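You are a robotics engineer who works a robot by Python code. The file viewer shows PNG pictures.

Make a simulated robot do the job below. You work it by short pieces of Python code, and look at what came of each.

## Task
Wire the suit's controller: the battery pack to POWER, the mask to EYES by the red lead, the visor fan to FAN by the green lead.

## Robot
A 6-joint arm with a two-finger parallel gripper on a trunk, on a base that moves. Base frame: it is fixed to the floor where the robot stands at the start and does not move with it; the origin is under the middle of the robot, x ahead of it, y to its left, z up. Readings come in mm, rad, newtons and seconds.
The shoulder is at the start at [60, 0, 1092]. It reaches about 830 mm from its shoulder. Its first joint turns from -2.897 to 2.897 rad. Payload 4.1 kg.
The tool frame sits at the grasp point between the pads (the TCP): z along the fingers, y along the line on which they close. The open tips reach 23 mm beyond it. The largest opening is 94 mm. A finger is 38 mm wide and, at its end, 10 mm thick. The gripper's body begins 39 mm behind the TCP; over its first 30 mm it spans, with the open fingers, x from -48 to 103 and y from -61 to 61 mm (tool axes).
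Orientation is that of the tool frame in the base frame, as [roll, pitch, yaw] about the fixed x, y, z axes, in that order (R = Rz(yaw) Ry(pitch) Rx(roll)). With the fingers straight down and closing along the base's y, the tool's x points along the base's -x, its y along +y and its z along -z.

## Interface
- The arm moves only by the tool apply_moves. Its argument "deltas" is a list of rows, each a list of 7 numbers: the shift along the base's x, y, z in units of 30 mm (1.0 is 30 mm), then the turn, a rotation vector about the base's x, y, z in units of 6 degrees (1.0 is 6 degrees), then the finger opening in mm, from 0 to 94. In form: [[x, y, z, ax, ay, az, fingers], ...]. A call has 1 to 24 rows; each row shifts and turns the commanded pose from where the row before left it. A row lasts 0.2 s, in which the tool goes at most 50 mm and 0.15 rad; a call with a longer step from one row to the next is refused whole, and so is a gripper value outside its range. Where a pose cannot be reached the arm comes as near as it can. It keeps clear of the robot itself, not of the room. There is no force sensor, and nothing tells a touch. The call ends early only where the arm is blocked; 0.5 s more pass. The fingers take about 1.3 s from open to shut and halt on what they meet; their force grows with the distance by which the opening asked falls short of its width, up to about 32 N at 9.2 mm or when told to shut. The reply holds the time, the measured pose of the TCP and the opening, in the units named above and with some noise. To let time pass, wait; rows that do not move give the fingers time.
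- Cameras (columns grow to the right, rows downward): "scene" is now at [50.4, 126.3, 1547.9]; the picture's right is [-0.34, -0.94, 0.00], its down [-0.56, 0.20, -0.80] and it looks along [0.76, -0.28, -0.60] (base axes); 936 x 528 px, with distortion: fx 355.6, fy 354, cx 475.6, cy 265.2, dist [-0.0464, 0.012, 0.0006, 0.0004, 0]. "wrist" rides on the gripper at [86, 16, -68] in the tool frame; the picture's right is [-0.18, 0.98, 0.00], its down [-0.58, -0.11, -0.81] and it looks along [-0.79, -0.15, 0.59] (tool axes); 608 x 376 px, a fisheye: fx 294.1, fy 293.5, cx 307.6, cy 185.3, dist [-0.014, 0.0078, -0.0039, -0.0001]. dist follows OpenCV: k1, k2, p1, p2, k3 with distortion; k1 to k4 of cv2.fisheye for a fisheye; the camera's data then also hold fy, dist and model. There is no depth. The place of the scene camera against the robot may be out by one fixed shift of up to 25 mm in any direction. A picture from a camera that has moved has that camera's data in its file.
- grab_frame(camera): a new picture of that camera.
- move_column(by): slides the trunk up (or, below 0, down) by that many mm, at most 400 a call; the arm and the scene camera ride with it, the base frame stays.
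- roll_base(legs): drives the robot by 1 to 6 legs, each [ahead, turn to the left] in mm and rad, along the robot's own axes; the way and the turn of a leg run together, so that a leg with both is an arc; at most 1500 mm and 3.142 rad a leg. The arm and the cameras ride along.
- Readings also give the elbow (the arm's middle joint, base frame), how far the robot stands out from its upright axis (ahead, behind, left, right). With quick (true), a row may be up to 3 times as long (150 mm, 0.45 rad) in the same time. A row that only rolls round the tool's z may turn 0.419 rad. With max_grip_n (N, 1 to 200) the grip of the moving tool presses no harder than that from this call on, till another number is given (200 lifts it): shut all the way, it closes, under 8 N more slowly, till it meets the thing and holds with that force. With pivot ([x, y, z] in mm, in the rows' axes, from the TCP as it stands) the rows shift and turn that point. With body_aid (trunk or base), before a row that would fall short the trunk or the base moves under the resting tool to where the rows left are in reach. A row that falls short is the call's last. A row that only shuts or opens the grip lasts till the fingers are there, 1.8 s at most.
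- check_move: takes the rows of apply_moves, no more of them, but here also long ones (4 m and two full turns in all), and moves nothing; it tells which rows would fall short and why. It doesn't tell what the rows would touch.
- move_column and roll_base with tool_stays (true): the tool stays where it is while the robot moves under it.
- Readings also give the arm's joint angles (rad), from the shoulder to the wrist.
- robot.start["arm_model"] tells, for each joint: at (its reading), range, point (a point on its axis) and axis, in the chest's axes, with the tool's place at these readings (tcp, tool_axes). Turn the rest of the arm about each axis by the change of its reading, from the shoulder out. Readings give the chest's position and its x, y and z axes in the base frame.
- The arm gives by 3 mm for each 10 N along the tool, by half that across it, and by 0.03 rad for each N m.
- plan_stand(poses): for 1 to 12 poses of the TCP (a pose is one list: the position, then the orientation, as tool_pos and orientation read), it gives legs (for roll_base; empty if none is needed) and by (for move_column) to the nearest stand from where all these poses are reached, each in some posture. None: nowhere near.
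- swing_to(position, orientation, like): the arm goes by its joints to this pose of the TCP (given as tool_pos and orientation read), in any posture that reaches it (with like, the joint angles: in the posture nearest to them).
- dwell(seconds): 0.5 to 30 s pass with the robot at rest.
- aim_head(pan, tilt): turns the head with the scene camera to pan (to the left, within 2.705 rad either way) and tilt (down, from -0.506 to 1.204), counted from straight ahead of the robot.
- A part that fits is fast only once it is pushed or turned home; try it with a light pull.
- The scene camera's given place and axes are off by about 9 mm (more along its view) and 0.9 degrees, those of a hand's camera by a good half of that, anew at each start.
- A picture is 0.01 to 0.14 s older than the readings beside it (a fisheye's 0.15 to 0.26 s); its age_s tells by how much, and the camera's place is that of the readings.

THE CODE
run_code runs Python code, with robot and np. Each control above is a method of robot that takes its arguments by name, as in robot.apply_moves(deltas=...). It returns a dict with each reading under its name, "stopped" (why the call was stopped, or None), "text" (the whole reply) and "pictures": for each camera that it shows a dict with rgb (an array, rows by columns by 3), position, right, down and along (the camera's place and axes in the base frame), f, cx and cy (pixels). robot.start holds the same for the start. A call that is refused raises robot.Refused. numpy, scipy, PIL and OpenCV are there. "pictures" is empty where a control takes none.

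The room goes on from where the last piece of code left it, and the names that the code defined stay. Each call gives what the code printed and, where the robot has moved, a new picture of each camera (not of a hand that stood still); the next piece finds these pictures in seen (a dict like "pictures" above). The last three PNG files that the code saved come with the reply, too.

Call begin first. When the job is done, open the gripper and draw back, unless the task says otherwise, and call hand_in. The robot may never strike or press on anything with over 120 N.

Request:
begin()

```text
The code runs in /workdir/runs/start0.
time: 0.0
tool_pos: [16.0, -268.8, 1279.5]
orientation: [3.14, -0.001, -3.142]
width: 93.9
joint angles: [1.731, -0.311, 0.0, 1.819, -0.002, 1.634, -1.731]
elbow: [69.9, 62.0, 1400.3]
trunk travel left (down, up): [-522.0, 68.0]
robot x, y, heading: [2.0, 0.8, -0.001]
stands out: [255.0, 255.0, 270.0, 330.0]
chest position: [-0.5, -0.7, 1092.3]
chest axes: [[1.0, 0.0, 0.0001], [0.0, 1.0, 0.0], [-0.0001, 0.0, 1.0]]
head pan, tilt: [-0.349, 0.637]
at 0 s; pictures: scene, wrist
```

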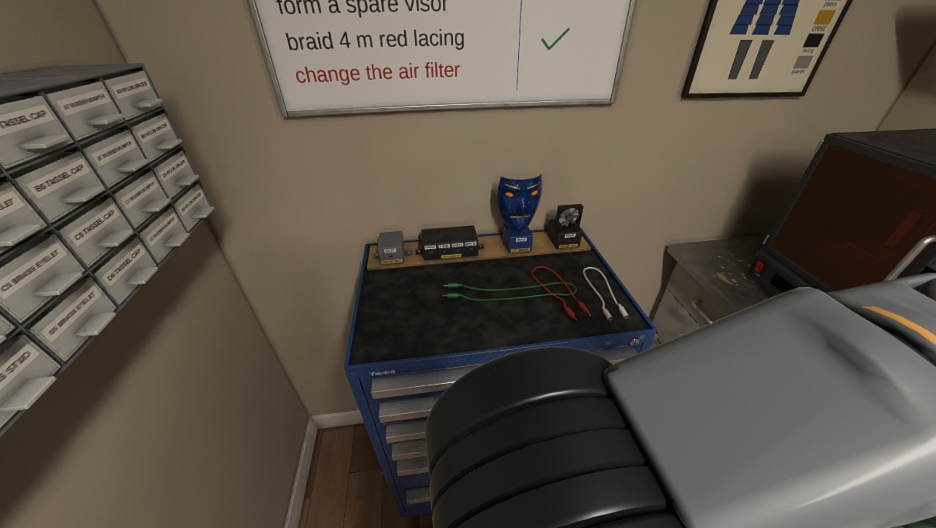

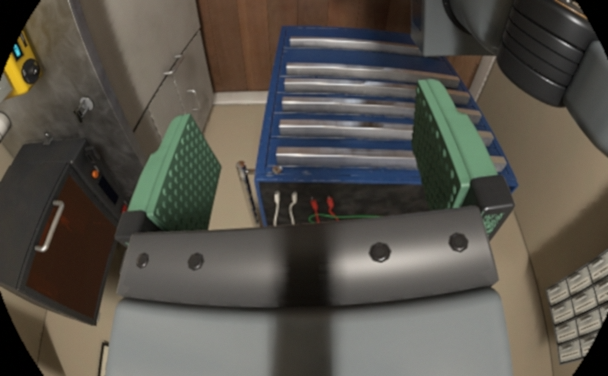

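```python
import json, cv2
from PIL import Image
s=robot.start
for k,v in s.items():
    if k!='pictures': print(k, v)
for c,p in s['pictures'].items():
    print(c,{k:(v if k!='rgb' else v.shape) for k,v in p.items()})
im=Image.fromarray(s['pictures']['scene']['rgb'])
im.crop((340,160,680,380)).resize((1360,880),Image.LANCZOS).save('z.png')
print([m for m in dir(robot) if not m.startswith('_')])
```

```text
stopped None
text time: 0.0
tool_pos: [16.0, -268.8, 1279.5]
orientation: [3.14, -0.001, -3.142]
width: 93.9
joint angles: [1.731, -0.311, 0.0, 1.819, -0.002, 1.634, -1.731]
elbow: [69.9, 62.0, 1400.3]
trunk travel left (down, up): [-522.0, 68.0]
robot x, y, heading: [2.0, 0.8, -0.001]
stands out: [255.0, 255.0, 270.0, 330.0]
chest position: [-0.5, -0.7, 1092.3]
chest axes: [[1.0, 0.0, 0.0001], [0.0, 1.0, 0.0], [-0.0001, 0.0, 1.0]]
head pan, tilt: [-0.349, 0.637]
time 0.0
tool_pos [16.0, -268.8, 1279.5]
orientation [3.14, -0.001, -3.142]
width 93.9
joint angles [1.731, -0.311, 0.0, 1.819, -0.002, 1.634, -1.731]
elbow [69.9, 62.0, 1400.3]
trunk travel left (down, up) [-522.0, 68.0]
robot x, y, heading [2.0, 0.8, -0.001]
stands out [255.0, 255.0, 270.0, 330.0]
chest position [-0.5, -0.7, 1092.3]
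chest axes [[1.0, 0.0, 0.0001], [0.0, 1.0, 0.0], [-0.0001, 0.0, 1.0]]
head pan, tilt [-0.349, 0.637]
arm_model {'at': [1.73119, -0.31102, 0.0, 1.81951, -0.00122, 1.63363, -1.73172], 'range': [[-2.86234, 2.86234], [-1.46608, 2.05949], [0.0, 0.0], [0.03491, 2.56563], [-2.86234, 2.86234], [-2.00713, 2.00713], [-3.00197, 3.00197]], 'point': [[60.0, 0.0, -160.8], [60.1, 0.0, 0.1], [64.6, 28.3, 89.2], [69.8, 60.2, 308.3], [53.0, -43.7, 351.2], [16.5, -269.4, 365.5], [16.4, -269.4, 295.5]], 'axis': [[-0.0001, 0.0, -1.0], [0.9872, -0.1597, -0.0001], [0.0, 0.0, 0.0], [0.9872, -0.1597, -0.0001], [-0.1594, -0.9853, 0.0623], [0.9872, -0.1597, -0.0013], [-0.0012, 0.0007, -1.0]], 'slides': [False, False, False, False, False, False, False], 'tcp': [16.3, -269.3, 188.5], 'tool_axes': [[-1.0, -0.0004, 0.0012], [-0.0004, 1.0, 0.0007], [-0.0012, 0.0007, -1.0]]}
scene {'position': array([  50.4,  126.3, 1547.9]), 'right': array([-0.3422, -0.9396,  0.    ]), 'down': array([-0.5593,  0.2037, -0.8035]), 'along': array([ 0.755 , -0.275 , -0.5953]), 'f': 355.6, 'cx': 475.6, 'cy': 265.2, 'fy': 354.0, 'dist': array([-0.0464,  0.012 ,  0.0006,  0.0004,  0.    ]), 'model': 'radial', 'age_s': 0.037, 'rgb': (528, 936, 3)}
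wrist {'position': array([ -67.7, -254.8, 1349.8]), 'right': array([ 0.1854,  0.9827, -0.001 ]), 'down': array([ 0.5828, -0.1092,  0.8052]), 'along': array([ 0.7911, -0.1498, -0.593 ]), 'f': 294.1, 'cx': 307.6, 'cy': 185.3, 'fy': 293.5, 'dist': array([-0.014 ,  0.0078, -0.0039, -0.0001]), 'model': 'fisheye', 'age_s': 0.166, 'rgb': (376, 608, 3)}
['Refused', 'start']
at 0 s; pictures: z.png
```

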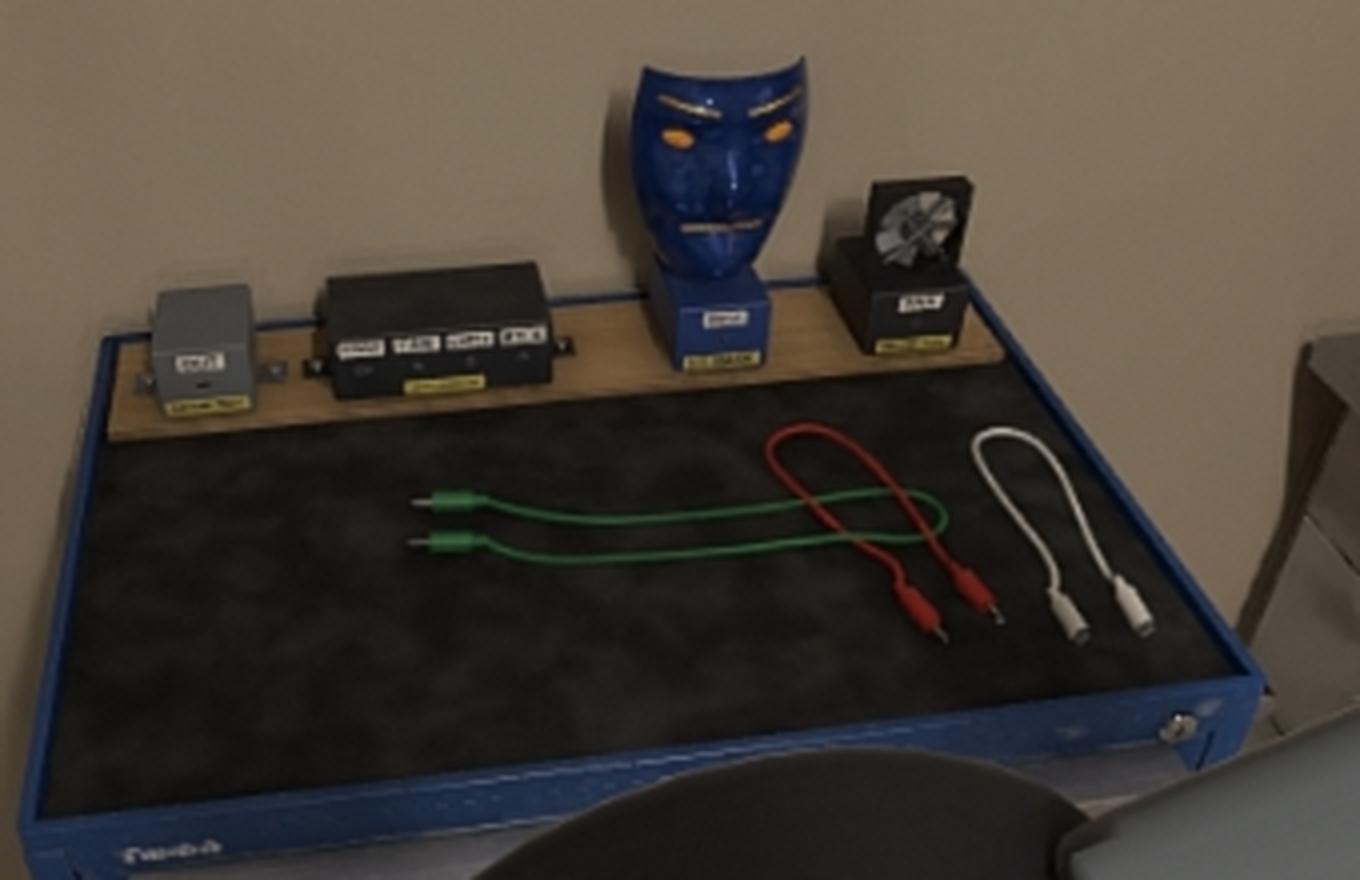

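```python
from scipy.spatial.transform import Rotation as Rot
import time
def camR(p): 
    R=np.array([p['right'],p['down'],p['along']],float)
    u,_,vt=np.linalg.svd(R); return u@vt
def K(p): return np.array([[p['f'],0,p['cx']],[0,p['fy'],p['cy']],[0,0,1.]])
def ray(p,uv):
    uv=np.array(uv,float).reshape(-1,1,2)
    if p['model']=='fisheye':
        n=cv2.fisheye.undistortPoints(uv,K(p),np.array(p['dist'],float)[:4])
    else:
        n=cv2.undistortPoints(uv,K(p),np.array(p['dist'],float))
    n=n.reshape(-1,2); d=np.c_[n,np.ones(len(n))]@camR(p)
    d/=np.linalg.norm(d,axis=1)[:,None]
    return d[0] if len(d)==1 else d
def proj(p,X):
    X=np.array(X,float).reshape(-1,3); c=(X-p['position'])@camR(p).T
    if p['model']=='fisheye':
        r=np.hypot(c[:,0],c[:,1]); th=np.arctan2(r,c[:,2]); k=p['dist']
        td=th*(1+k[0]*th**2+k[1]*th**4+k[2]*th**6+k[3]*th**8)
        s=td/np.maximum(r,1e-9)
        o=np.c_[p['f']*c[:,0]*s+p['cx'],p['fy']*c[:,1]*s+p['cy']]
    else:
        o=cv2.projectPoints(c,np.zeros(3),np.zeros(3),K(p),np.array(p['dist'],float))[0].reshape(-1,2)
    return o[0] if len(o)==1 else o
def onz(p,uv,z):
    d=ray(p,uv); 
    if d.ndim==1: return p['position']+d*(z-p['position'][2])/d[2]
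    return p['position']+d*((z-p['position'][2])/d[:,2])[:,None]
def tri(obs):
    A=np.zeros((3,3));b=np.zeros(3)
    for p,uv in obs:
        d=ray(p,uv);M=np.eye(3)-np.outer(d,d);A+=M;b+=M@p['position']
    X=np.linalg.solve(A,b)
    return X,[np.round(proj(p,X)-np.array(uv),1) for p,uv in obs]
np.set_printoptions(precision=2,suppress=True,linewidth=150)
S=s['pictures']['scene'];W=s['pictures']['wrist']
print(tri([(S,(635,342)),(W,(277,171))]))
print(tri([(S,(656,330)),(W,(256,176))]))
print(tri([(S,(346,367)),(W,(517,186))]))
print(tri([(S,(623,311)),(W,(277,198))]))
print(tri([(S,(569,312)),(W,(331,204))]))
```

```text
(array([ 453.14, -426.61,  902.65]), [array([ 0.5, -1.5]), array([ 0.7, -1.4])])
(array([ 451.43, -480.57,  917.86]), [array([-0.3,  0.8]), array([-0.4,  0.8])])
(array([569.94, 218.73, 952.19]), [array([ 0.4, -1.2]), array([ 0.4, -0.8])])
(array([ 532.45, -447.11,  926.28]), [array([ 0.5, -1.2]), array([ 0.6, -1.2])])
(array([ 571.49, -311.84,  934.51]), [array([ 0.7, -1.8]), array([ 0.8, -1.6])])
at 0 s; pictures: none, as the robot has not moved
```

```python
def zz(x,y): return (340+x/4,160+y/4)
for n,uv in dict(FL=(25,825),FR=(1260,675),BL=(105,338),BR=(965,270),boardFL=(108,440),boardFR=(1003,360),bat=(210,418),ctlL=(337,400),ctlR=(552,383),mask=(722,370),fan=(915,352),g1=(450,501),g2=(450,542),r1=(918,608),r2=(975,590),w1=(1068,615),w2=(1132,603)).items():
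    print(n,onz(S,zz(*uv),925))
print(onz(S,(311,428),0),onz(S,(360,423),0),onz(S,(402,515),0))
```

```text
FL [592.57 223.37 925.  ]
FR [ 452.8  -476.89  925.  ]
BL [1066.17  130.17  925.  ]
BR [ 922.18 -579.63  925.  ]
boardFL [926.33 142.81 925.  ]
boardFR [ 792.52 -528.69  925.  ]
bat [927.92  68.38 925.  ]
ctlL [918.06 -25.45 925.  ]
ctlR [ 883.67 -184.99  925.  ]
mask [ 855.23 -314.71  925.  ]
fan [ 825.97 -469.4   925.  ]
g1 [775.13 -70.43 925.  ]
g2 [734.52 -57.99 925.  ]
r1 [ 574.16 -314.75  925.  ]
r2 [ 575.77 -357.81  925.  ]
w1 [ 536.08 -399.73  925.  ]
w2 [ 530.94 -444.69  925.  ]
[1093.52  546.06    0.  ] [1044.45  330.84    0.  ] [609.48 219.71   0.  ]
at 0 s; pictures: none, as the robot has not moved
```

```python
O=np.array([522.7,-126.8]);h=-0.197
U=np.array([np.cos(h),np.sin(h)]);V=np.array([-np.sin(h),np.cos(h)])
tgt=O-420*U
d=tgt-np.array([2,0.8]);a=np.arctan2(d[1],d[0]);L=np.linalg.norm(d)
print(tgt,a,L)
r=robot.roll_base(legs=[[0,float(a)],[float(L),0],[0,float(h-a)]])
print(r['text'])
r=robot.aim_head(pan=0,tilt=0.85)
print(r['text'])
```

```text
[110.82 -44.59] -0.3951902640148454 117.9118165257509
time: 3.4
tool_pos: [75.0, -313.1, 1280.7]
orientation: [-3.141, -0.002, 2.949]
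width: 93.9
joint angles: [1.733, -0.311, 0.0, 1.82, -0.002, 1.634, -1.733]
elbow: [190.7, -2.1, 1401.9]
trunk travel left (down, up): [-522.0, 68.0]
robot x, y, heading: [113.1, -45.6, -0.194]
stands out: [264.0, 262.0, 271.0, 330.0]
chest position: [111.1, -47.0, 1093.1]
chest axes: [[0.9814, -0.1922, 0.0], [0.1922, 0.9814, -0.0001], [0.0, 0.0001, 1.0]]
head pan, tilt: [-0.349, 0.637]
time: 4.6
tool_pos: [74.8, -313.1, 1280.7]
orientation: [-3.141, -0.002, 2.947]
width: 93.9
joint angles: [1.731, -0.311, 0.0, 1.82, -0.002, 1.634, -1.733]
elbow: [190.7, -2.1, 1401.9]
trunk travel left (down, up): [-522.0, 68.0]
robot x, y, heading: [113.1, -45.6, -0.194]
stands out: [264.0, 262.0, 276.0, 330.0]
chest position: [111.1, -47.0, 1093.1]
chest axes: [[0.9812, -0.1929, 0.0001], [0.1929, 0.9812, 0.0], [0.0, 0.0, 1.0]]
head pan, tilt: [0.002, 0.85]
at 5 s; pictures: scene, wrist
```

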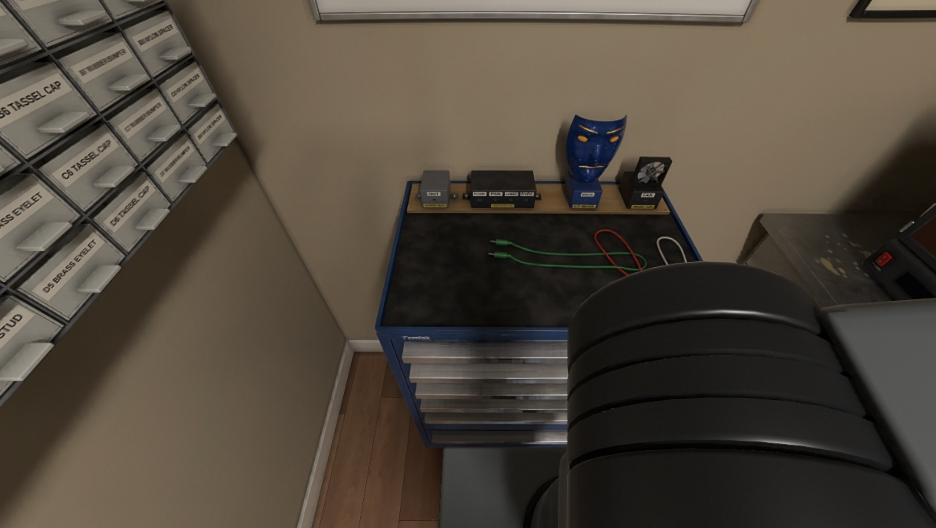

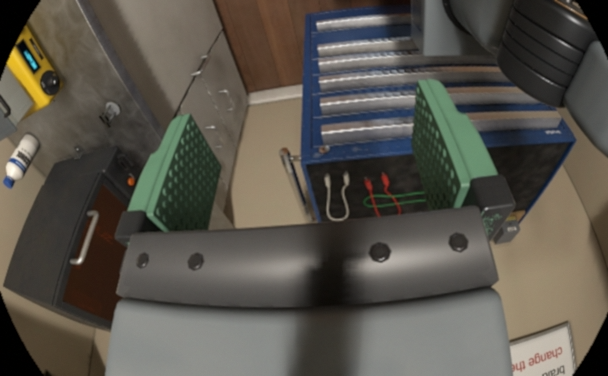

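```python
S1=seen['scene'];W1=seen['wrist']
for n,a,b in [('FL',(346,367),(376,329)),('BL',(366,244.5),(407.5,181)),('BR',(581,227.5),(664,182)),('g1tip',(443,285.5),(489.5,241)),('g2tip',(442,295.5),(487,254.5))]:
    print(n,tri([(S,a),(S1,b)]), onz(S1,b,925))
print(tri([(S1,(376,329)),(W1,(575,139))]))
AM=robot.start['arm_model']
def fk(q):
    # in chest axes
    R=np.eye(3);t=np.zeros(3);pts=[]
    for i in range(7):
        ax=np.array(AM['axis'][i],float);p=np.array(AM['point'][i],float)
        pts.append(R@p+t)
        if np.linalg.norm(ax)<.5: continue
        Ri=Rot.from_rotvec(ax/np.linalg.norm(ax)*(q[i]-AM['at'][i])).as_matrix()
        t=R@(p-Ri@p)+t;R=R@Ri
    return R@np.array(AM['tcp'])+t, R@np.array(AM['tool_axes']).T, pts
last=r
def Rof(r): return Rot.from_euler('xyz',r['orientation']).as_matrix()
def Pof(r): return np.array(r['tool_pos'],float)
def toolR(yaw,tilt=0,roll=0):
    # yaw: heading of the tool's -x (the way the camera looks); tilt: fingers lean that way
    R0=np.array([[-1,0,0],[0,1,0],[0,0,-1.]])
    return Rot.from_euler('z',yaw).as_matrix()@Rot.from_euler('x',roll).as_matrix()@Rot.from_euler('y',-tilt).as_matrix()@R0
def C(u,v,z): 
    p=O+u*U+v*V; return np.array([p[0],p[1],z],float)
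def Cinv(P):
    P=np.array(P,float);d=P[...,:2]-O; return np.stack([d@U,d@V,P[...,2]],-1)
def rows_between(P0,R0,P1,R1,w,step=30,astep=0.1,rv=None):
    d=np.array(P1)-P0
    if rv is None: rv=Rot.from_matrix(R1@R0.T).as_rotvec()
    n=int(max(1,np.ceil(np.linalg.norm(d)/step),np.ceil(np.linalg.norm(rv)/astep)))
    return [[*map(float,d/n/30),*map(float,np.degrees(rv)/n/6),float(w)] for _ in range(n)]
print(toolR(h,0.26))
rows=rows_between(Pof(last),Rof(last),C(-50,-250,1200),toolR(h),94,step=40)
print(len(rows),robot.check_move(deltas=rows)['text'])
```

```text
FL (array([530.13, 214.17, 995.52]), [array([-0.7, -0.1]), array([0.7, 0.1])]) [576.71 229.63 925.  ]
BL (array([948.98, 131.8 , 997.72]), [array([-0.5, -0.1]), array([0.6, 0.2])]) [1055.65  136.61  925.  ]
BR (array([ 821.17, -497.97,  999.15]), [array([ 0.4, -0.6]), array([-0.6,  0.6])]) [ 913.49 -587.19  925.  ]
g1tip (array([716.91, -28.11, 981.2 ]), [array([-0.8,  0.2]), array([ 0.9, -0.1])]) [772.03 -39.98 925.  ]
g2tip (array([665.18, -11.4 , 995.91]), [array([-1.1,  0.2]), array([ 1.2, -0.1])]) [729.83 -24.68 925.  ]
(array([561.22, 223.69, 950.97]), [array([ 0.4, -0.7]), array([ 0.2, -0.5])])
[[-0.95  0.2   0.25]
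 [ 0.19  0.98 -0.05]
 [-0.26  0.   -0.97]]
10 every row is in reach
at 5 s; pictures: scene, wrist
```

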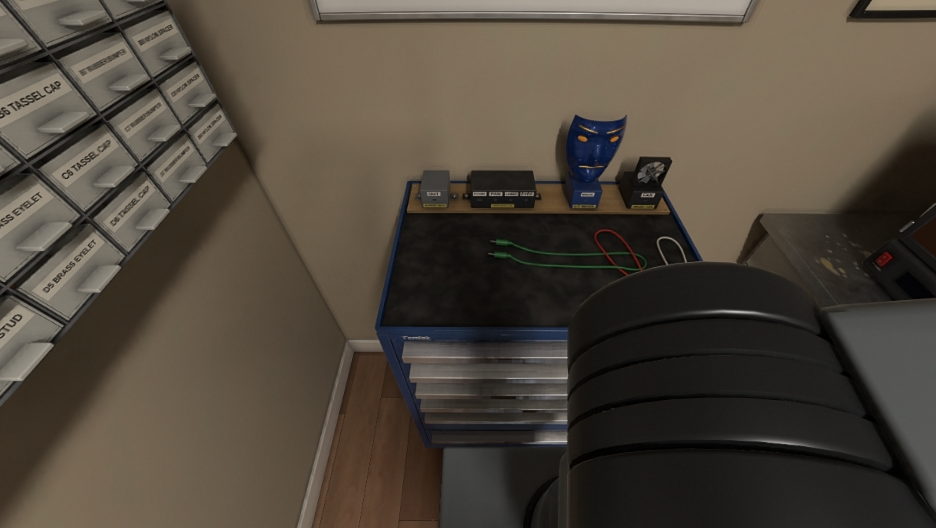

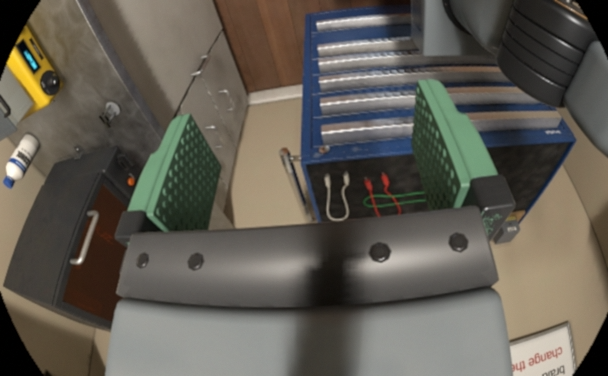

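```python
cmd={'P':Pof(last),'R':Rof(last),'w':94}
shots=[]
def send(rows,**kw):
    global last
    for i in range(0,len(rows),24):
        last=robot.apply_moves(deltas=rows[i:i+24],**kw)
        if last['stopped']:
            print('STOPPED',last['stopped']); cmd['P']=Pof(last);cmd['R']=Rof(last); return False
    return True
def goto(P=None,R=None,w=None,step=30,astep=0.1,rv=None,hold=0,**kw):
    P=cmd['P'] if P is None else np.array(P,float); R=cmd['R'] if R is None else R; w=cmd['w'] if w is None else w
    rows=rows_between(cmd['P'],cmd['R'],P,R,w,step,astep,rv)+[[0,0,0,0,0,0,float(w)]]*hold
    cmd['w']=w
    ok=send(rows,**kw)
    if ok: cmd['P']=P;cmd['R']=R
    return ok
def st():
    e=Rot.from_matrix(Rof(last)@cmd['R'].T).as_rotvec()
    print('t',last['time'],'cab',Cinv(Pof(last)),'err',Pof(last)-cmd['P'],np.degrees(e),'w',last['width'],'q',last['joint angles'])
def snap(cam='wrist',wait=0.5):
    global last
    if wait: last=robot.dwell(seconds=wait)
    g=robot.grab_frame(camera=cam)
    p=g['pictures'][cam]; p=dict(p); p['tcp']=Pof(g) if 'tool_pos' in g else Pof(last); p['Rt']=Rof(g) if 'orientation' in g else Rof(last); p['cam']=cam; p['w']=last['width']
    p['cmdP']=cmd['P'].copy();p['cmdR']=cmd['R'].copy();p['q']=last['joint angles']
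    shots.append(p); return p
def show(p,name,box=None,k=2,rot=False,gain=1,marks=None):
    im=p['rgb'].astype(np.float32)
    if gain!=1: im=255*(im/255)**(1/gain)
    im=Image.fromarray(np.clip(im,0,255).astype(np.uint8))
    if box is None: box=(0,0,im.width,im.height)
    im=im.crop(box).resize(((box[2]-box[0])*k,(box[3]-box[1])*k),Image.BICUBIC)
    a=np.array(im)
    if marks is not None:
        for m in np.array(marks).reshape(-1,2):
            x=int(round((m[0]+.5-box[0])*k-.5));y=int(round((m[1]+.5-box[1])*k-.5))
            cv2.drawMarker(a,(x,y),(255,0,255),cv2.MARKER_CROSS,9,1)
    if rot: a=a[::-1,::-1]
    Image.fromarray(a).save(name)
goto(C(-50,-250,1200),toolR(h),94,step=40);st()
a=snap();print(a.keys(),a['position'],a['tcp'])
goto(C(50,-250,1200));st();b=snap()
show(a,'a.png');show(b,'b.png')
```

```text
t 7.1 cab [ -50.38 -250.3  1199.6 ] err [-0.44 -0.22 -0.4 ] [0.   0.18 0.14] w 93.9 q [0.679, 0.077, 0.0, 1.672, -0.002, 1.396, -0.679]
dict_keys(['position', 'right', 'down', 'along', 'f', 'cx', 'cy', 'fy', 'dist', 'model', 'age_s', 'rgb', 'tcp', 'Rt', 'cam', 'w', 'cmdP', 'cmdR', 'q']) [ 343.9 -329.4 1267.5] [ 424.2 -362.8 1199.3]
t 8.8 cab [  49.7  -248.99 1199.7 ] err [-0.1   1.05 -0.3 ] [0.   0.18 0.14] w 93.9 q [0.546, 0.349, 0.0, 1.318, -0.002, 1.478, -0.548]
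at 9 s; pictures: scene, wrist, a.png, b.png
```

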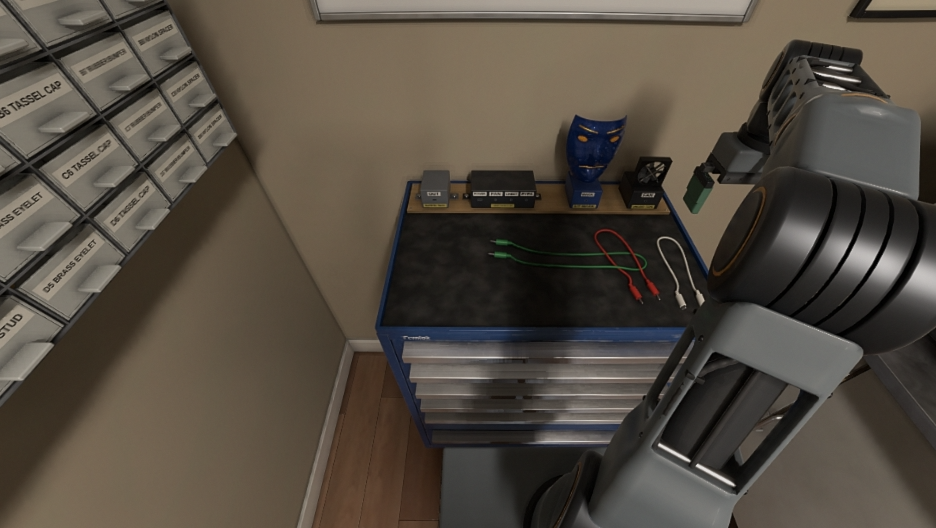

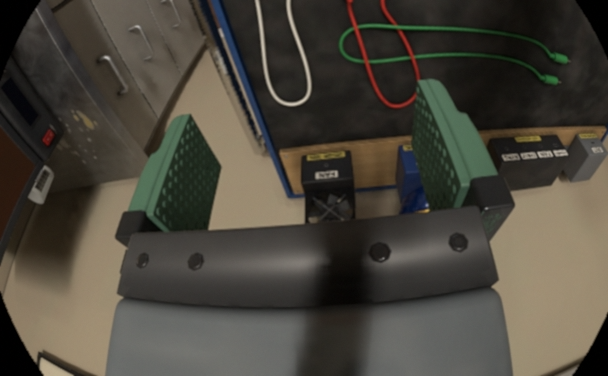

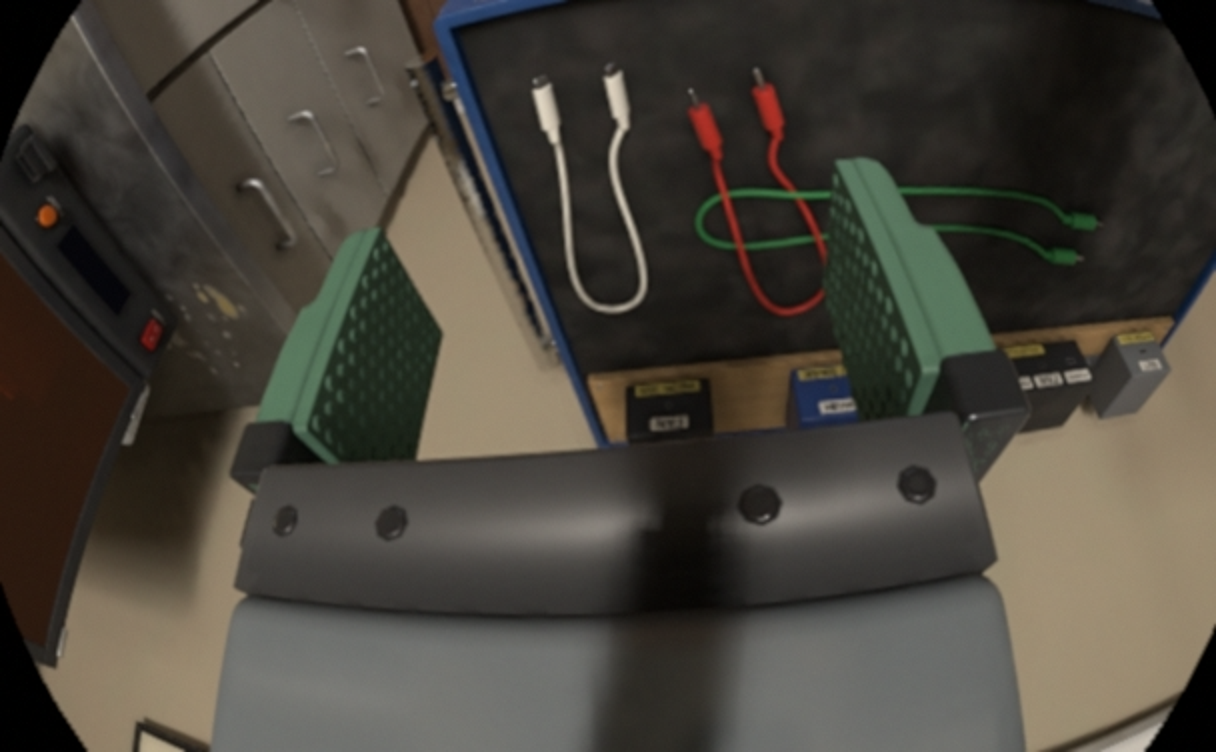

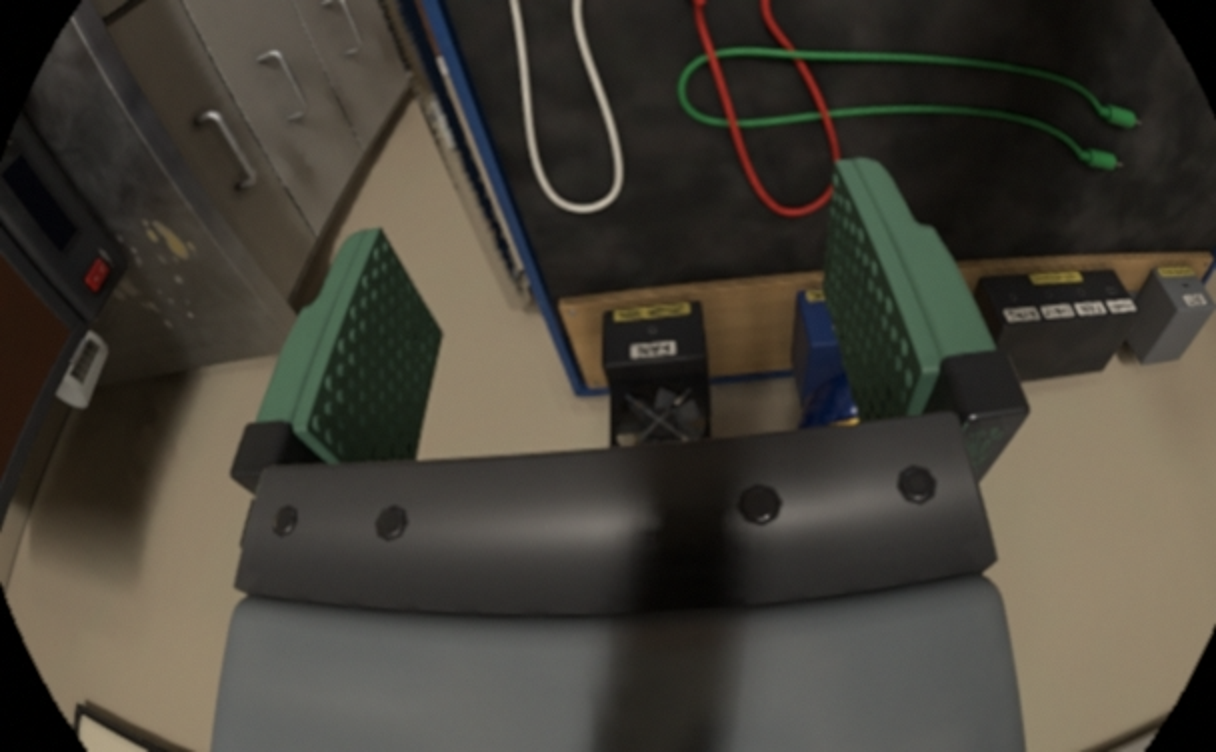

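```python
def t2(*obs,k=2):
    X,e=tri([(p,((uv[0]+.5)/k-.5,(uv[1]+.5)/k-.5)) for p,uv in obs]); return Cinv(X),e
print('white loop',t2((a,(612,310)),(b,(583,209))))
print('red loop',t2((a,(785,313)),(b,(793,213))))
print('green loop',t2((a,(699,222)),(b,(683,88))))
print('board corner',t2((a,(588,374)),(b,(557,298))))
print('fan label',t2((a,(669,423)),(b,(653,349))))
print('OUT',t2((a,(1150,365)),(b,(1195,300))))
print('g1',t2((a,(1066,257)),(b,(1102,159))))
for z in (940,950,960,970): print(z,Cinv(onz(a,(439/2,18/2),z)),Cinv(onz(S1,(376,329),z)))
```

```text
white loop (array([ 199.16, -299.17,  957.94]), [array([-0.3,  0.1]), array([ 0.4, -0.1])])
red loop (array([ 219.55, -161.89,  963.49]), [array([0.7, 0.1]), array([-0.8, -0.1])])
green loop (array([ 119.9 , -224.28,  959.85]), [array([-0.1,  0. ]), array([ 0.1, -0. ])])
board corner (array([ 279.51, -337.09,  958.01]), [array([-0.7,  0.3]), array([ 0.8, -0.3])])
fan label (array([ 290.95, -267.24, 1009.91]), [array([-0.3,  0.1]), array([ 0.4, -0.1])])
OUT (array([ 300.14,  251.95, 1009.63]), [array([0.1, 0.2]), array([-0.2, -0.2])])
g1 (array([182.72,  94.08, 960.39]), [array([-0.5, -0.3]), array([0.6, 0.3])])
940 [ -48.39 -351.8   940.  ] [-25.82 355.22 940.  ]
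950 [ -51.06 -348.2   950.  ] [-31.83 351.96 950.  ]
960 [ -53.73 -344.59  960.  ] [-37.85 348.71 960.  ]
970 [ -56.39 -340.98  970.  ] [-43.86 345.45 970.  ]
at 9 s; pictures: none, as the robot has not moved
```

```python
last=robot.roll_base(legs=[[45,0]]);print(last['text'])
cmd['P']=Pof(last);cmd['R']=Rof(last)
goto(C(120,-260,1100),toolR(h,0.0));st();c=snap()
show(c,'a.png',rot=True,gain=1.4)
```

```text
time: 10.4
tool_pos: [565.8, -391.1, 1201.2]
orientation: [-3.141, -0.002, 2.947]
width: 93.9
joint angles: [0.548, 0.349, 0.0, 1.319, 0.0, 1.475, -0.548]
elbow: [316.8, -162.3, 1374.9]
trunk travel left (down, up): [-522.0, 68.0]
robot x, y, heading: [158.7, -55.7, -0.189]
stands out: [521.0, 262.0, 276.0, 311.0]
chest position: [155.0, -54.9, 1093.0]
chest axes: [[0.9812, -0.1929, -0.0004], [0.1929, 0.9812, 0.0], [0.0004, -0.0001, 1.0]]
head pan, tilt: [0.002, 0.85]
t 11.6 cab [ 120.94 -259.04 1098.6 ] err [ 1.11  0.76 -1.4 ] [0.11 0.09 0.14] w 93.9 q [0.536, 0.482, 0.0, 1.426, 0.0, 1.236, -0.536]
at 12 s; pictures: scene, wrist, a.png
```

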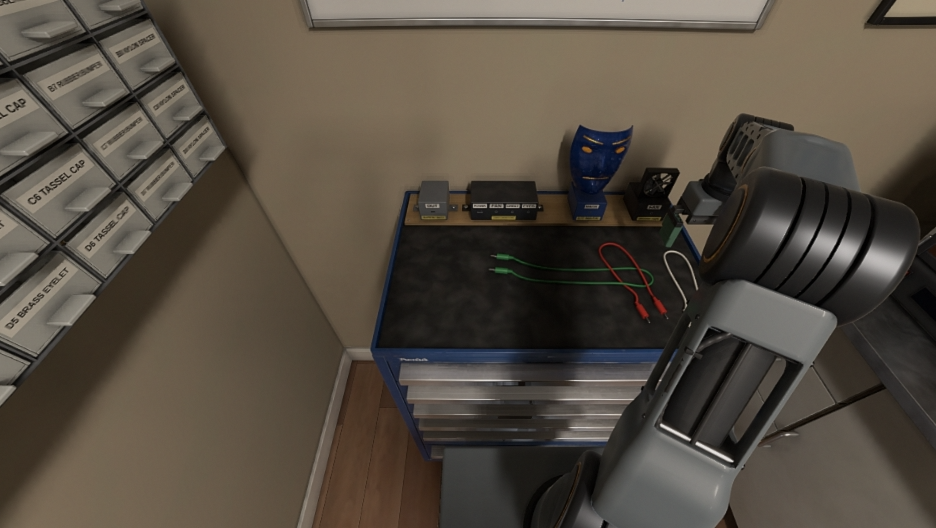

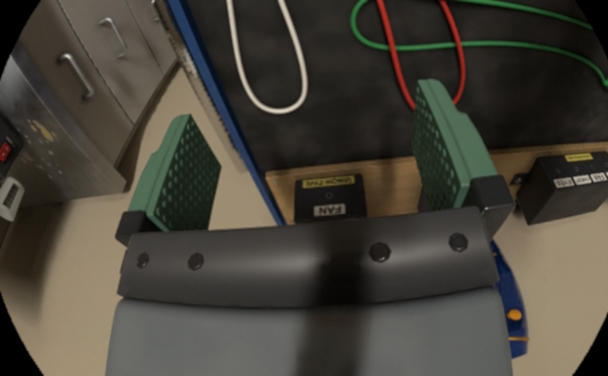

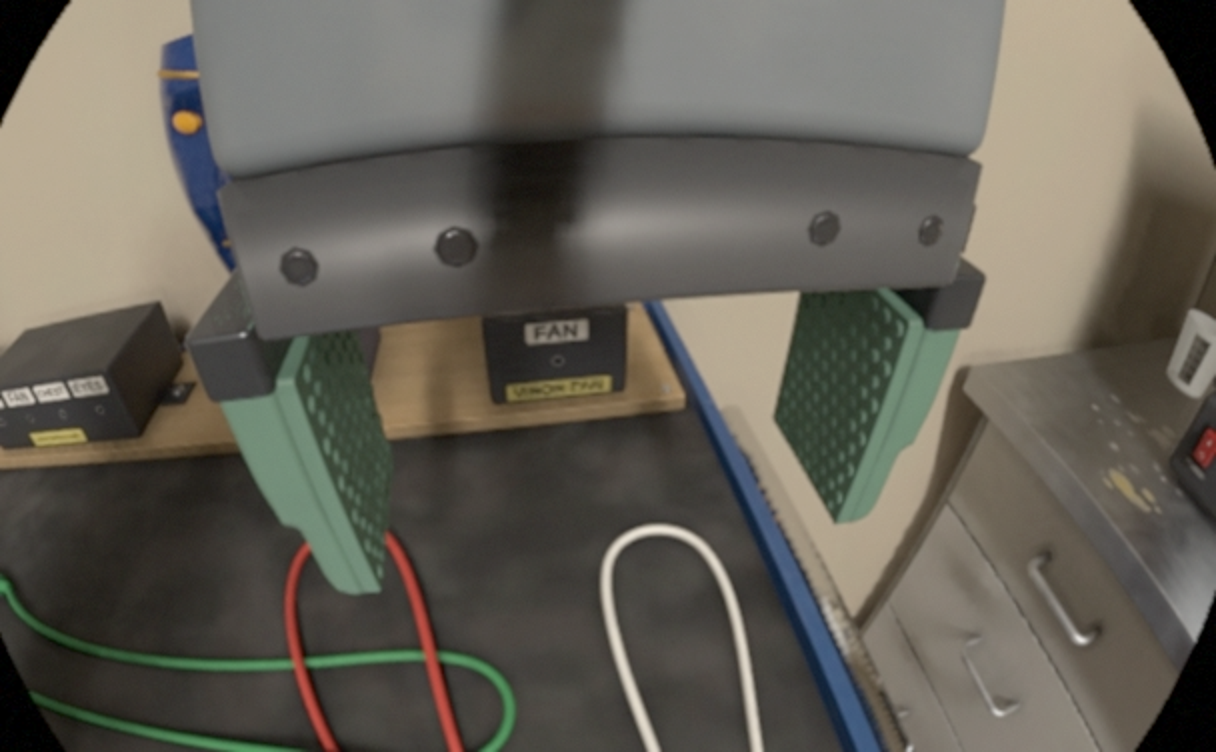

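```python
sv={}
for n,v in [('fan',-267),('mask',-125),('ctlR',45),('ctlL',135),('bat',250)]:
    if n=='fan': goto(C(195,v,1100),toolR(h,0.1))
    goto(C(195,v,1030),toolR(h,0.1),step=25);st();sv[n]=snap()
    if last['stopped']: break
def tile(ps,name,box=(200,80,440,240),k=3,cols=2,gain=1.5,rot=True):
    ims=[]
    for p in ps:
        show(p,'/tmp/t.png',box,k,rot,gain);ims.append(np.array(Image.open('/tmp/t.png')))
    while len(ims)%cols: ims.append(ims[0]*0)
    Image.fromarray(np.vstack([np.hstack(ims[i:i+cols]) for i in range(0,len(ims),cols)])).save(name)
tile(list(sv.values()),'a.png')
```

```text
t 14.3 cab [ 196.05 -264.95 1027.1 ] err [ 1.43  1.8  -2.9 ] [0.06 0.11 0.14] w 93.9 q [0.494, 0.733, 0.0, 1.232, 0.054, 1.091, -0.517]
t 16.4 cab [ 196.09 -123.61 1027.5 ] err [ 1.34  1.15 -2.5 ] [-0.01  0.12  0.13] w 93.9 q [0.246, 0.562, 0.0, 1.52, 0.03, 0.965, -0.262]
t 18.7 cab [ 196.12   46.89 1028.  ] err [ 1.46  1.64 -2.  ] [-0.01  0.12  0.13] w 93.9 q [-0.093, 0.524, 0.0, 1.58, -0.01, 0.942, 0.099]
t 20.4 cab [ 196.01  135.28 1029.3 ] err [ 1.05  0.08 -0.7 ] [-0.01  0.12  0.13] w 93.9 q [-0.267, 0.571, 0.0, 1.503, -0.031, 0.976, 0.283]
t 22.4 cab [ 195.96  252.54 1029.1 ] err [ 1.44  2.3  -0.9 ] [-0.01  0.12  0.13] w 93.9 q [-0.471, 0.71, 0.0, 1.269, -0.051, 1.077, 0.494]
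at 23 s; pictures: scene, wrist, t.png, a.png
```

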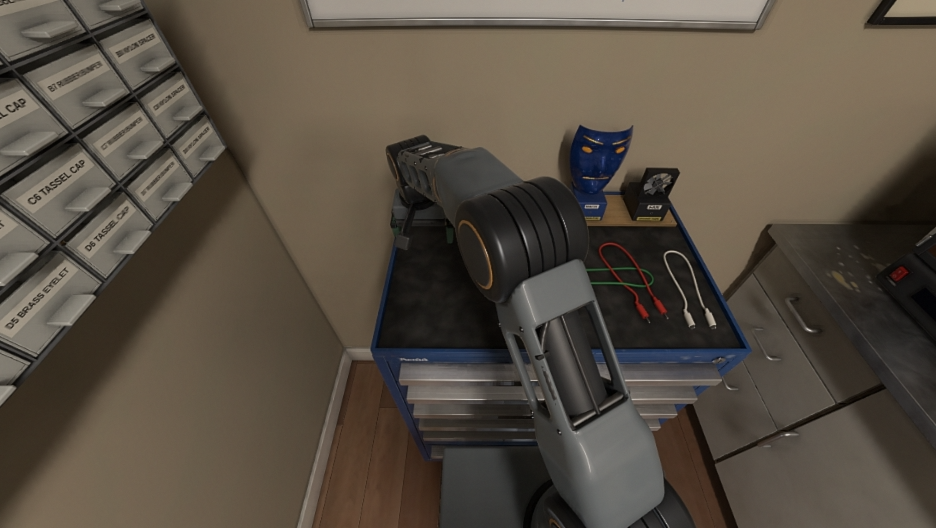

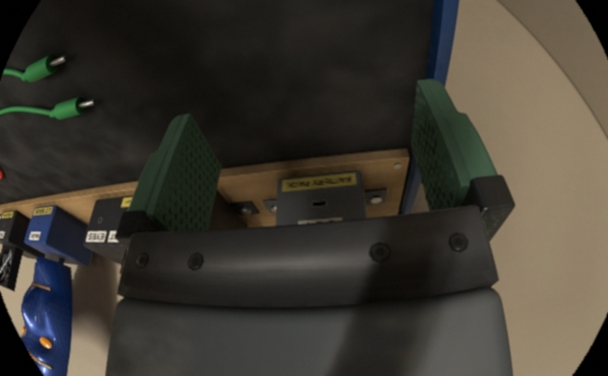

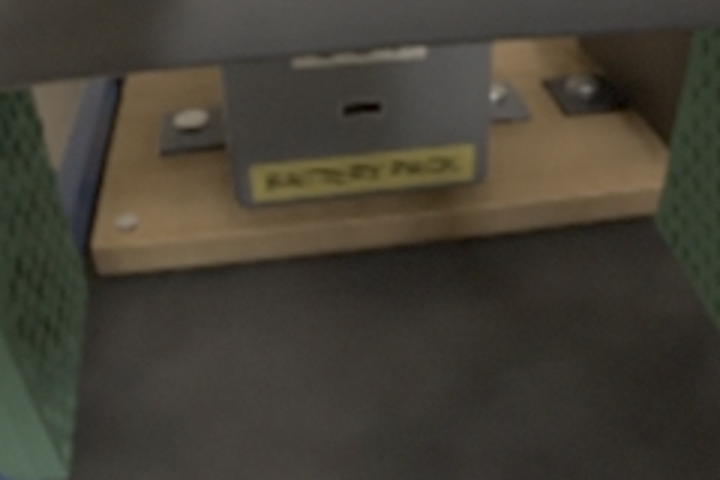

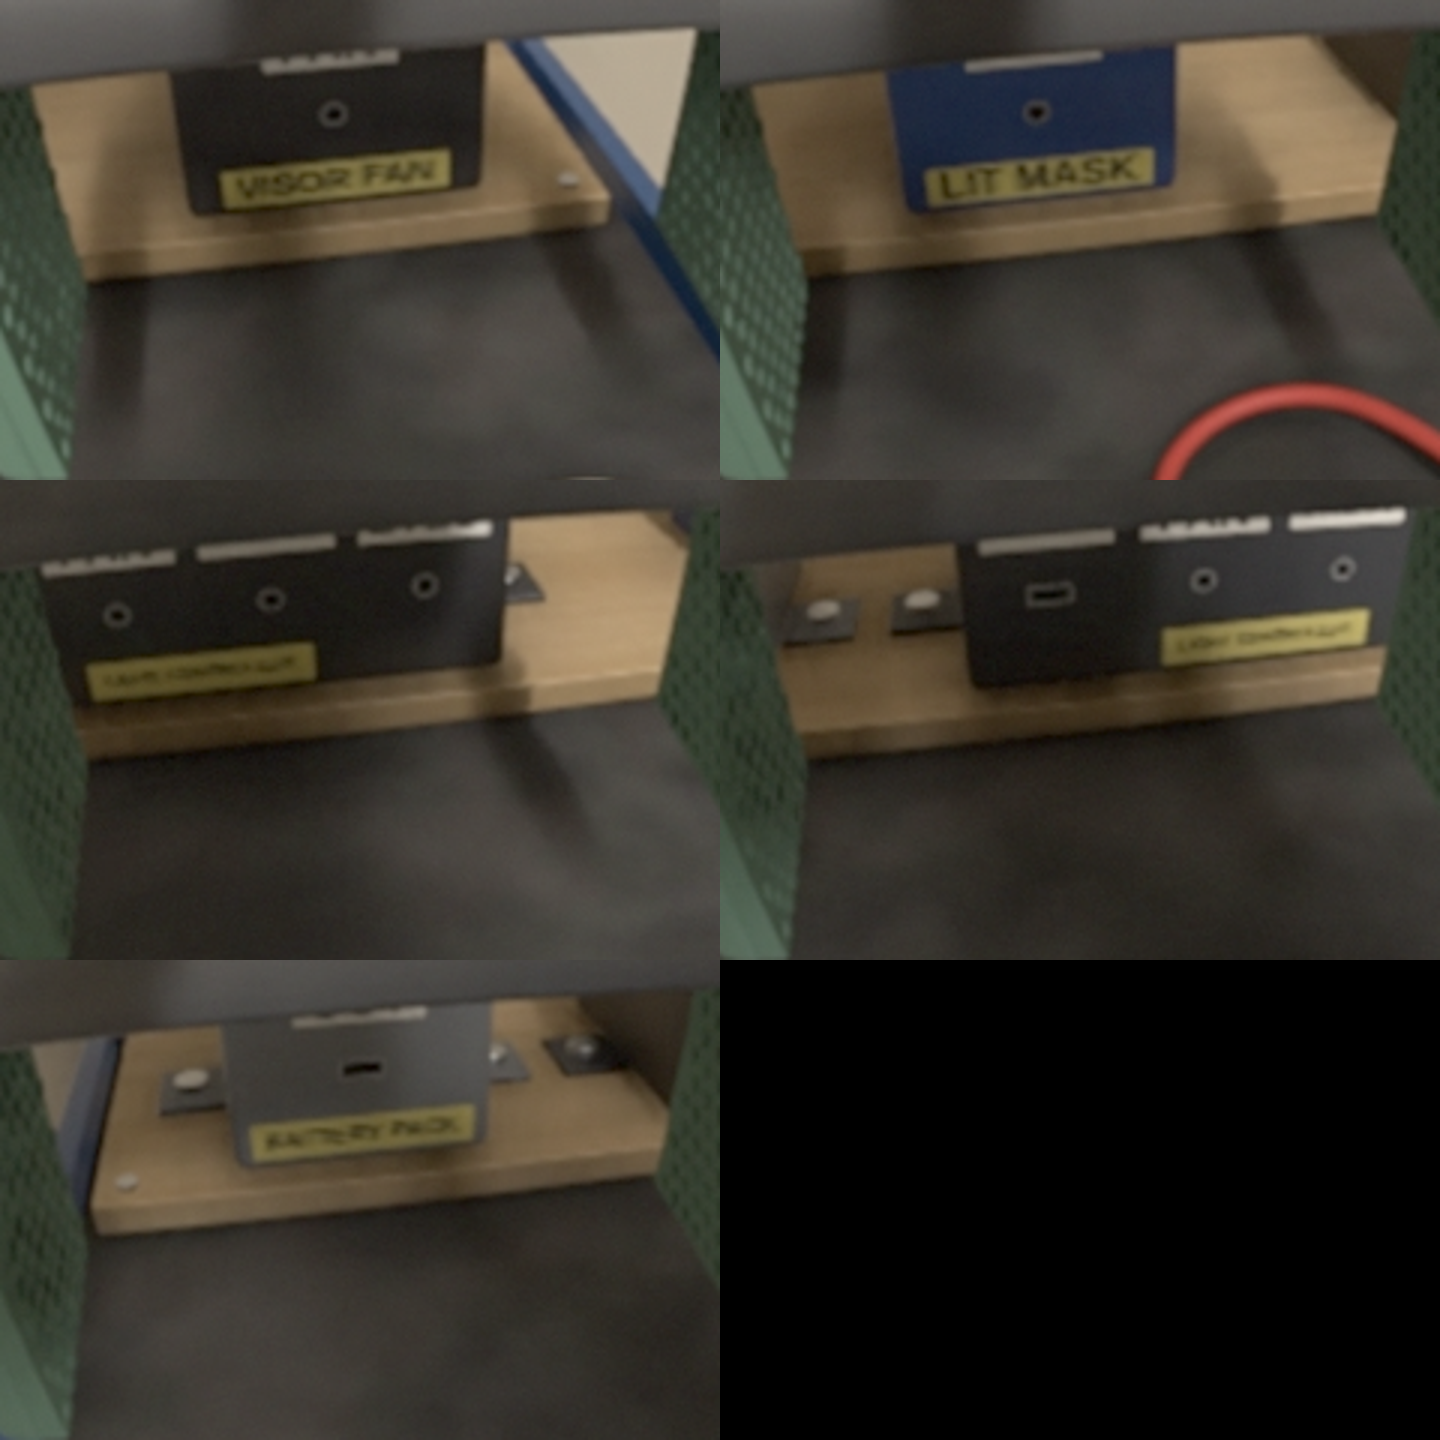

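```python
def tile(ps,name,box=(200,80,440,240),k=3,cols=2,gain=1.5,rot=True,marks=None):
    ims=[]
    for i,p in enumerate(ps):
        bx=box[i] if isinstance(box,list) else box
        ims.append(view(p,bx,k,rot,gain,None if marks is None else marks[i]))
    while len(ims)%cols: ims.append(ims[0]*0)
    Image.fromarray(np.vstack([np.hstack(ims[i:i+cols]) for i in range(0,len(ims),cols)])).save(name)
def view(p,box=None,k=2,rot=False,gain=1,marks=None):
    im=p['rgb'].astype(np.float32)
    if gain!=1: im=255*(im/255)**(1/gain)
    im=Image.fromarray(np.clip(im,0,255).astype(np.uint8))
    if box is None: box=(0,0,im.width,im.height)
    a=np.array(im.crop(box).resize(((box[2]-box[0])*k,(box[3]-box[1])*k),Image.BICUBIC))
    if marks is not None:
        for m in np.array(marks).reshape(-1,2):
            x=int(round((m[0]+.5-box[0])*k-.5));y=int(round((m[1]+.5-box[1])*k-.5))
            cv2.drawMarker(a,(x,y),(255,0,255),cv2.MARKER_CROSS,9,1)
    return np.ascontiguousarray(a[::-1,::-1]) if rot else a
def show(p,name,box=None,k=2,rot=False,gain=1,marks=None): Image.fromarray(view(p,box,k,rot,gain,marks)).save(name)
for i in range(6):
    g=robot.grab_frame(camera='wrist');p=g['pictures']['wrist']
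    Rt=Rof(g)
    print(g.get('time'),g['tool_pos'],g['orientation'],p['position'],p['along'],Rt.T@(p['position']-Pof(g)),np.round(Rt.T@p['along'],4).tolist(),g['joint angles'])
print(g['text'])
```

```text
Traceback (most recent call last):
  File "code10", line 23, in <module>
    Rt=Rof(g)
  File "code5", line 18, in Rof
    def Rof(r): return Rot.from_euler('xyz',r['orientation']).as_matrix()
                                            ~^^^^^^^^^^^^^^^
KeyError: 'orientation'
at 23 s; pictures: none, as the robot has not moved
```

```python
print(g.keys(),g['text'])
for i in range(8):
    d=robot.dwell(seconds=0.5)
    g=robot.grab_frame(camera='wrist');p=g['pictures']['wrist']
    Rt=Rof(d)
    print(d['time'],d['tool_pos'],d['orientation'],p['position'],p['along'].tolist(),Rt.T@(p['position']-Pof(d)),np.round(Rt.T@p['along'],4).tolist(),d['joint angles'],d['chest position'])
print(cmd['P'])
```

```text
dict_keys(['stopped', 'text', 'taken', 'pictures']) taken
23.4 [764.3, 82.1, 1029.1] [3.141, 0.098, 2.947] [ 676.9  115.7 1088.1] [0.8032, -0.3065, -0.5107] [ 86.03  16.11 -67.73] [-0.7933, -0.1458, 0.5911] [-0.471, 0.709, 0.0, 1.271, -0.049, 1.073, 0.492] [153.8, -55.0, 1091.6]
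23.9 [764.4, 82.2, 1029.0] [3.141, 0.098, 2.947] [ 676.9  115.7 1088.1] [0.8032, -0.3065, -0.5107] [ 86.1   15.99 -67.84] [-0.7933, -0.1458, 0.5911] [-0.471, 0.709, 0.0, 1.271, -0.049, 1.073, 0.492] [153.8, -55.0, 1091.6]
24.4 [764.4, 82.2, 1029.0] [3.141, 0.098, 2.947] [ 676.9  115.7 1088.1] [0.8032, -0.3065, -0.5107] [ 86.1   15.99 -67.84] [-0.7933, -0.1458, 0.5911] [-0.471, 0.709, 0.0, 1.271, -0.049, 1.073, 0.492] [153.8, -55.0, 1091.6]
24.9 [764.3, 82.2, 1029.0] [3.141, 0.098, 2.947] [ 676.9  115.7 1088.1] [0.8032, -0.3065, -0.5107] [ 86.    16.01 -67.83] [-0.7933, -0.1458, 0.5911] [-0.471, 0.709, 0.0, 1.271, -0.049, 1.073, 0.492] [153.8, -55.0, 1091.6]
25.4 [764.4, 82.2, 1029.0] [3.141, 0.098, 2.947] [ 676.9  115.7 1088.1] [0.8032, -0.3065, -0.5107] [ 86.1   15.99 -67.84] [-0.7933, -0.1458, 0.5911] [-0.471, 0.709, 0.0, 1.271, -0.049, 1.075, 0.492] [153.8, -55.0, 1091.6]
25.9 [764.3, 82.2, 1029.0] [3.141, 0.098, 2.947] [ 676.9  115.7 1088.1] [0.8032, -0.3065, -0.5108] [ 86.    16.01 -67.83] [-0.7933, -0.1458, 0.5912] [-0.471, 0.709, 0.0, 1.271, -0.049, 1.075, 0.492] [153.8, -55.0, 1091.6]
26.4 [764.4, 82.2, 1029.0] [3.141, 0.098, 2.947] [ 676.9  115.7 1088.1] [0.8032, -0.3065, -0.5107] [ 86.1   15.99 -67.84] [-0.7933, -0.1458, 0.5911] [-0.471, 0.709, 0.0, 1.271, -0.049, 1.075, 0.492] [153.8, -55.0, 1091.6]
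26.9 [764.4, 82.2, 1029.0] [3.141, 0.098, 2.947] [ 676.9  115.7 1088.1] [0.8032, -0.3065, -0.5107] [ 86.1   15.99 -67.84] [-0.7933, -0.1458, 0.5911] [-0.471, 0.709, 0.0, 1.271, -0.049, 1.073, 0.492] [153.8, -55.0, 1091.6]
[ 762.86   80.2  1030.  ]
at 27 s; pictures: scene, wrist
```

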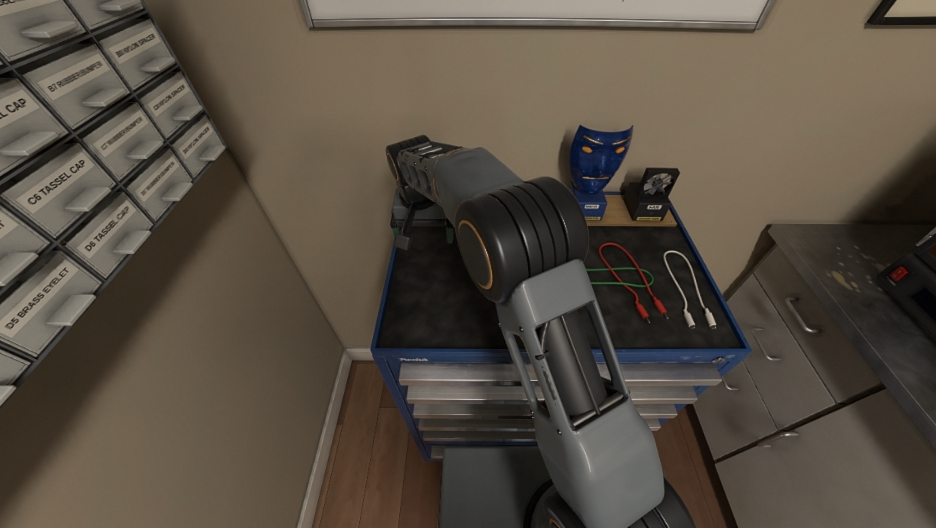

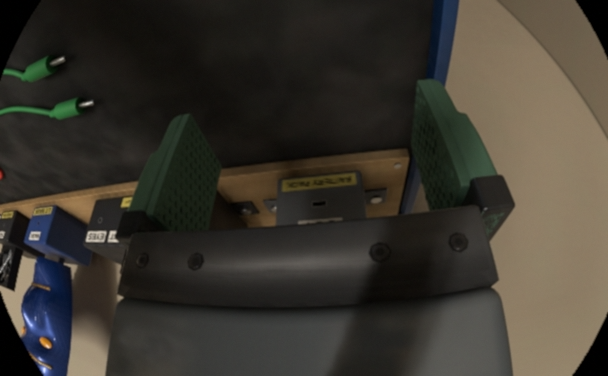

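```python
p=shots[-1]
camT=np.array([86.05,16.0,-67.8]); camRt=camR(p)@p['Rt']   # rows: right,down,along in tool axes
print(camRt)
plan=[(210,110,1012,0,0.0,0),(215,130,1015,-0.45,0.1,0),(200,150,1040,-0.5,0.0,0.2),(150,100,1060,0,0.25,0),(225,90,1060,0,-0.15,0),(200,40,1040,0.45,0.1,-0.2),(215,50,1015,0.45,0.1,0),(205,70,1020,0,0.3,0.2),(205,110,1025,0,0.25,-0.25),(130,90,1020,0,0.15,0)]
cal=[]
for u,v,z,ya,ti,ro in plan:
    P=C(u,v,z);R=toolR(h+ya,ti,ro)
    ck=robot.check_move(deltas=rows_between(cmd['P'],cmd['R'],P,R,94)[:24])['text']
    if 'every row' not in ck: print(ck);continue
    if not goto(P,R,step=25): break
    cal.append(snap());st()
tile(cal,'a.png',box=(100,40,520,240),k=1,cols=3)
show(cal[3],'b.png',box=(180,80,480,240),k=4,rot=True,gain=1.4)
```

```text
[[-0.18  0.98 -0.  ]
 [-0.58 -0.11 -0.81]
 [-0.79 -0.15  0.59]]
t 29.1 cab [ 209.83  109.49 1011.7 ] err [-0.27 -0.47 -0.3 ] [-0.16 -0.32  0.37] w 93.9 q [-0.206, 0.67, 0.0, 1.391, -0.003, 1.079, 0.204]
t 31.0 cab [ 215.72  130.04 1015.8 ] err [ 0.71 -0.1   0.8 ] [ 0.1   0.07 -0.03] w 93.9 q [-0.26, 0.661, 0.0, 1.398, -0.075, 1.009, 0.752]
t 32.4 cab [ 200.9   150.64 1039.  ] err [ 1.01  0.45 -1.  ] [ 0.05 -0.26 -0.03] w 93.9 q [-0.236, 0.567, 0.0, 1.484, 0.182, 0.958, 0.642]
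t 34.6 cab [ 150.78  102.39 1057.7 ] err [ 1.23  2.19 -2.3 ] [ 0.03 -0.01  0.2 ] w 93.9 q [-0.237, 0.312, 0.0, 1.819, -0.082, 0.768, 0.29]
t 36.3 cab [ 225.75   91.05 1057.1 ] err [ 0.94  0.88 -2.9 ] [-0.18 -0.14  0.16] w 93.9 q [-0.159, 0.757, 0.0, 1.103, 0.024, 1.426, 0.154]
t 38.4 cab [ 200.96   40.52 1039.3 ] err [ 1.04  0.32 -0.7 ] [ 0.09 -0.03  0.33] w 93.9 q [-0.133, 0.494, 0.0, 1.607, -0.201, 0.89, -0.215]
t 39.7 cab [ 215.67   49.57 1012.5 ] err [ 0.57 -0.55 -2.5 ] [0.03 0.01 0.15] w 93.9 q [-0.08, 0.607, 0.0, 1.494, 0.047, 0.948, -0.394]
t 41.8 cab [ 205.34   71.17 1019.1 ] err [ 0.56  1.08 -0.9 ] [ 0.05 -0.14 -0.1 ] w 93.9 q [-0.079, 0.478, 0.0, 1.721, 0.283, 0.639, -0.091]
t 43.7 cab [ 205.77  110.92 1024.7 ] err [ 0.93  0.75 -0.3 ] [ 0.16 -0.08  0.18] w 93.9 q [-0.311, 0.559, 0.0, 1.569, -0.401, 0.88, 0.517]
t 45.4 cab [ 131.57   90.81 1018.4 ] err [ 1.7   0.49 -1.6 ] [-0.19 -0.2   0.  ] w 93.9 q [-0.213, 0.354, 0.0, 1.88, -0.051, 0.757, 0.251]
at 45 s; pictures: scene, wrist, a.png, b.png
```

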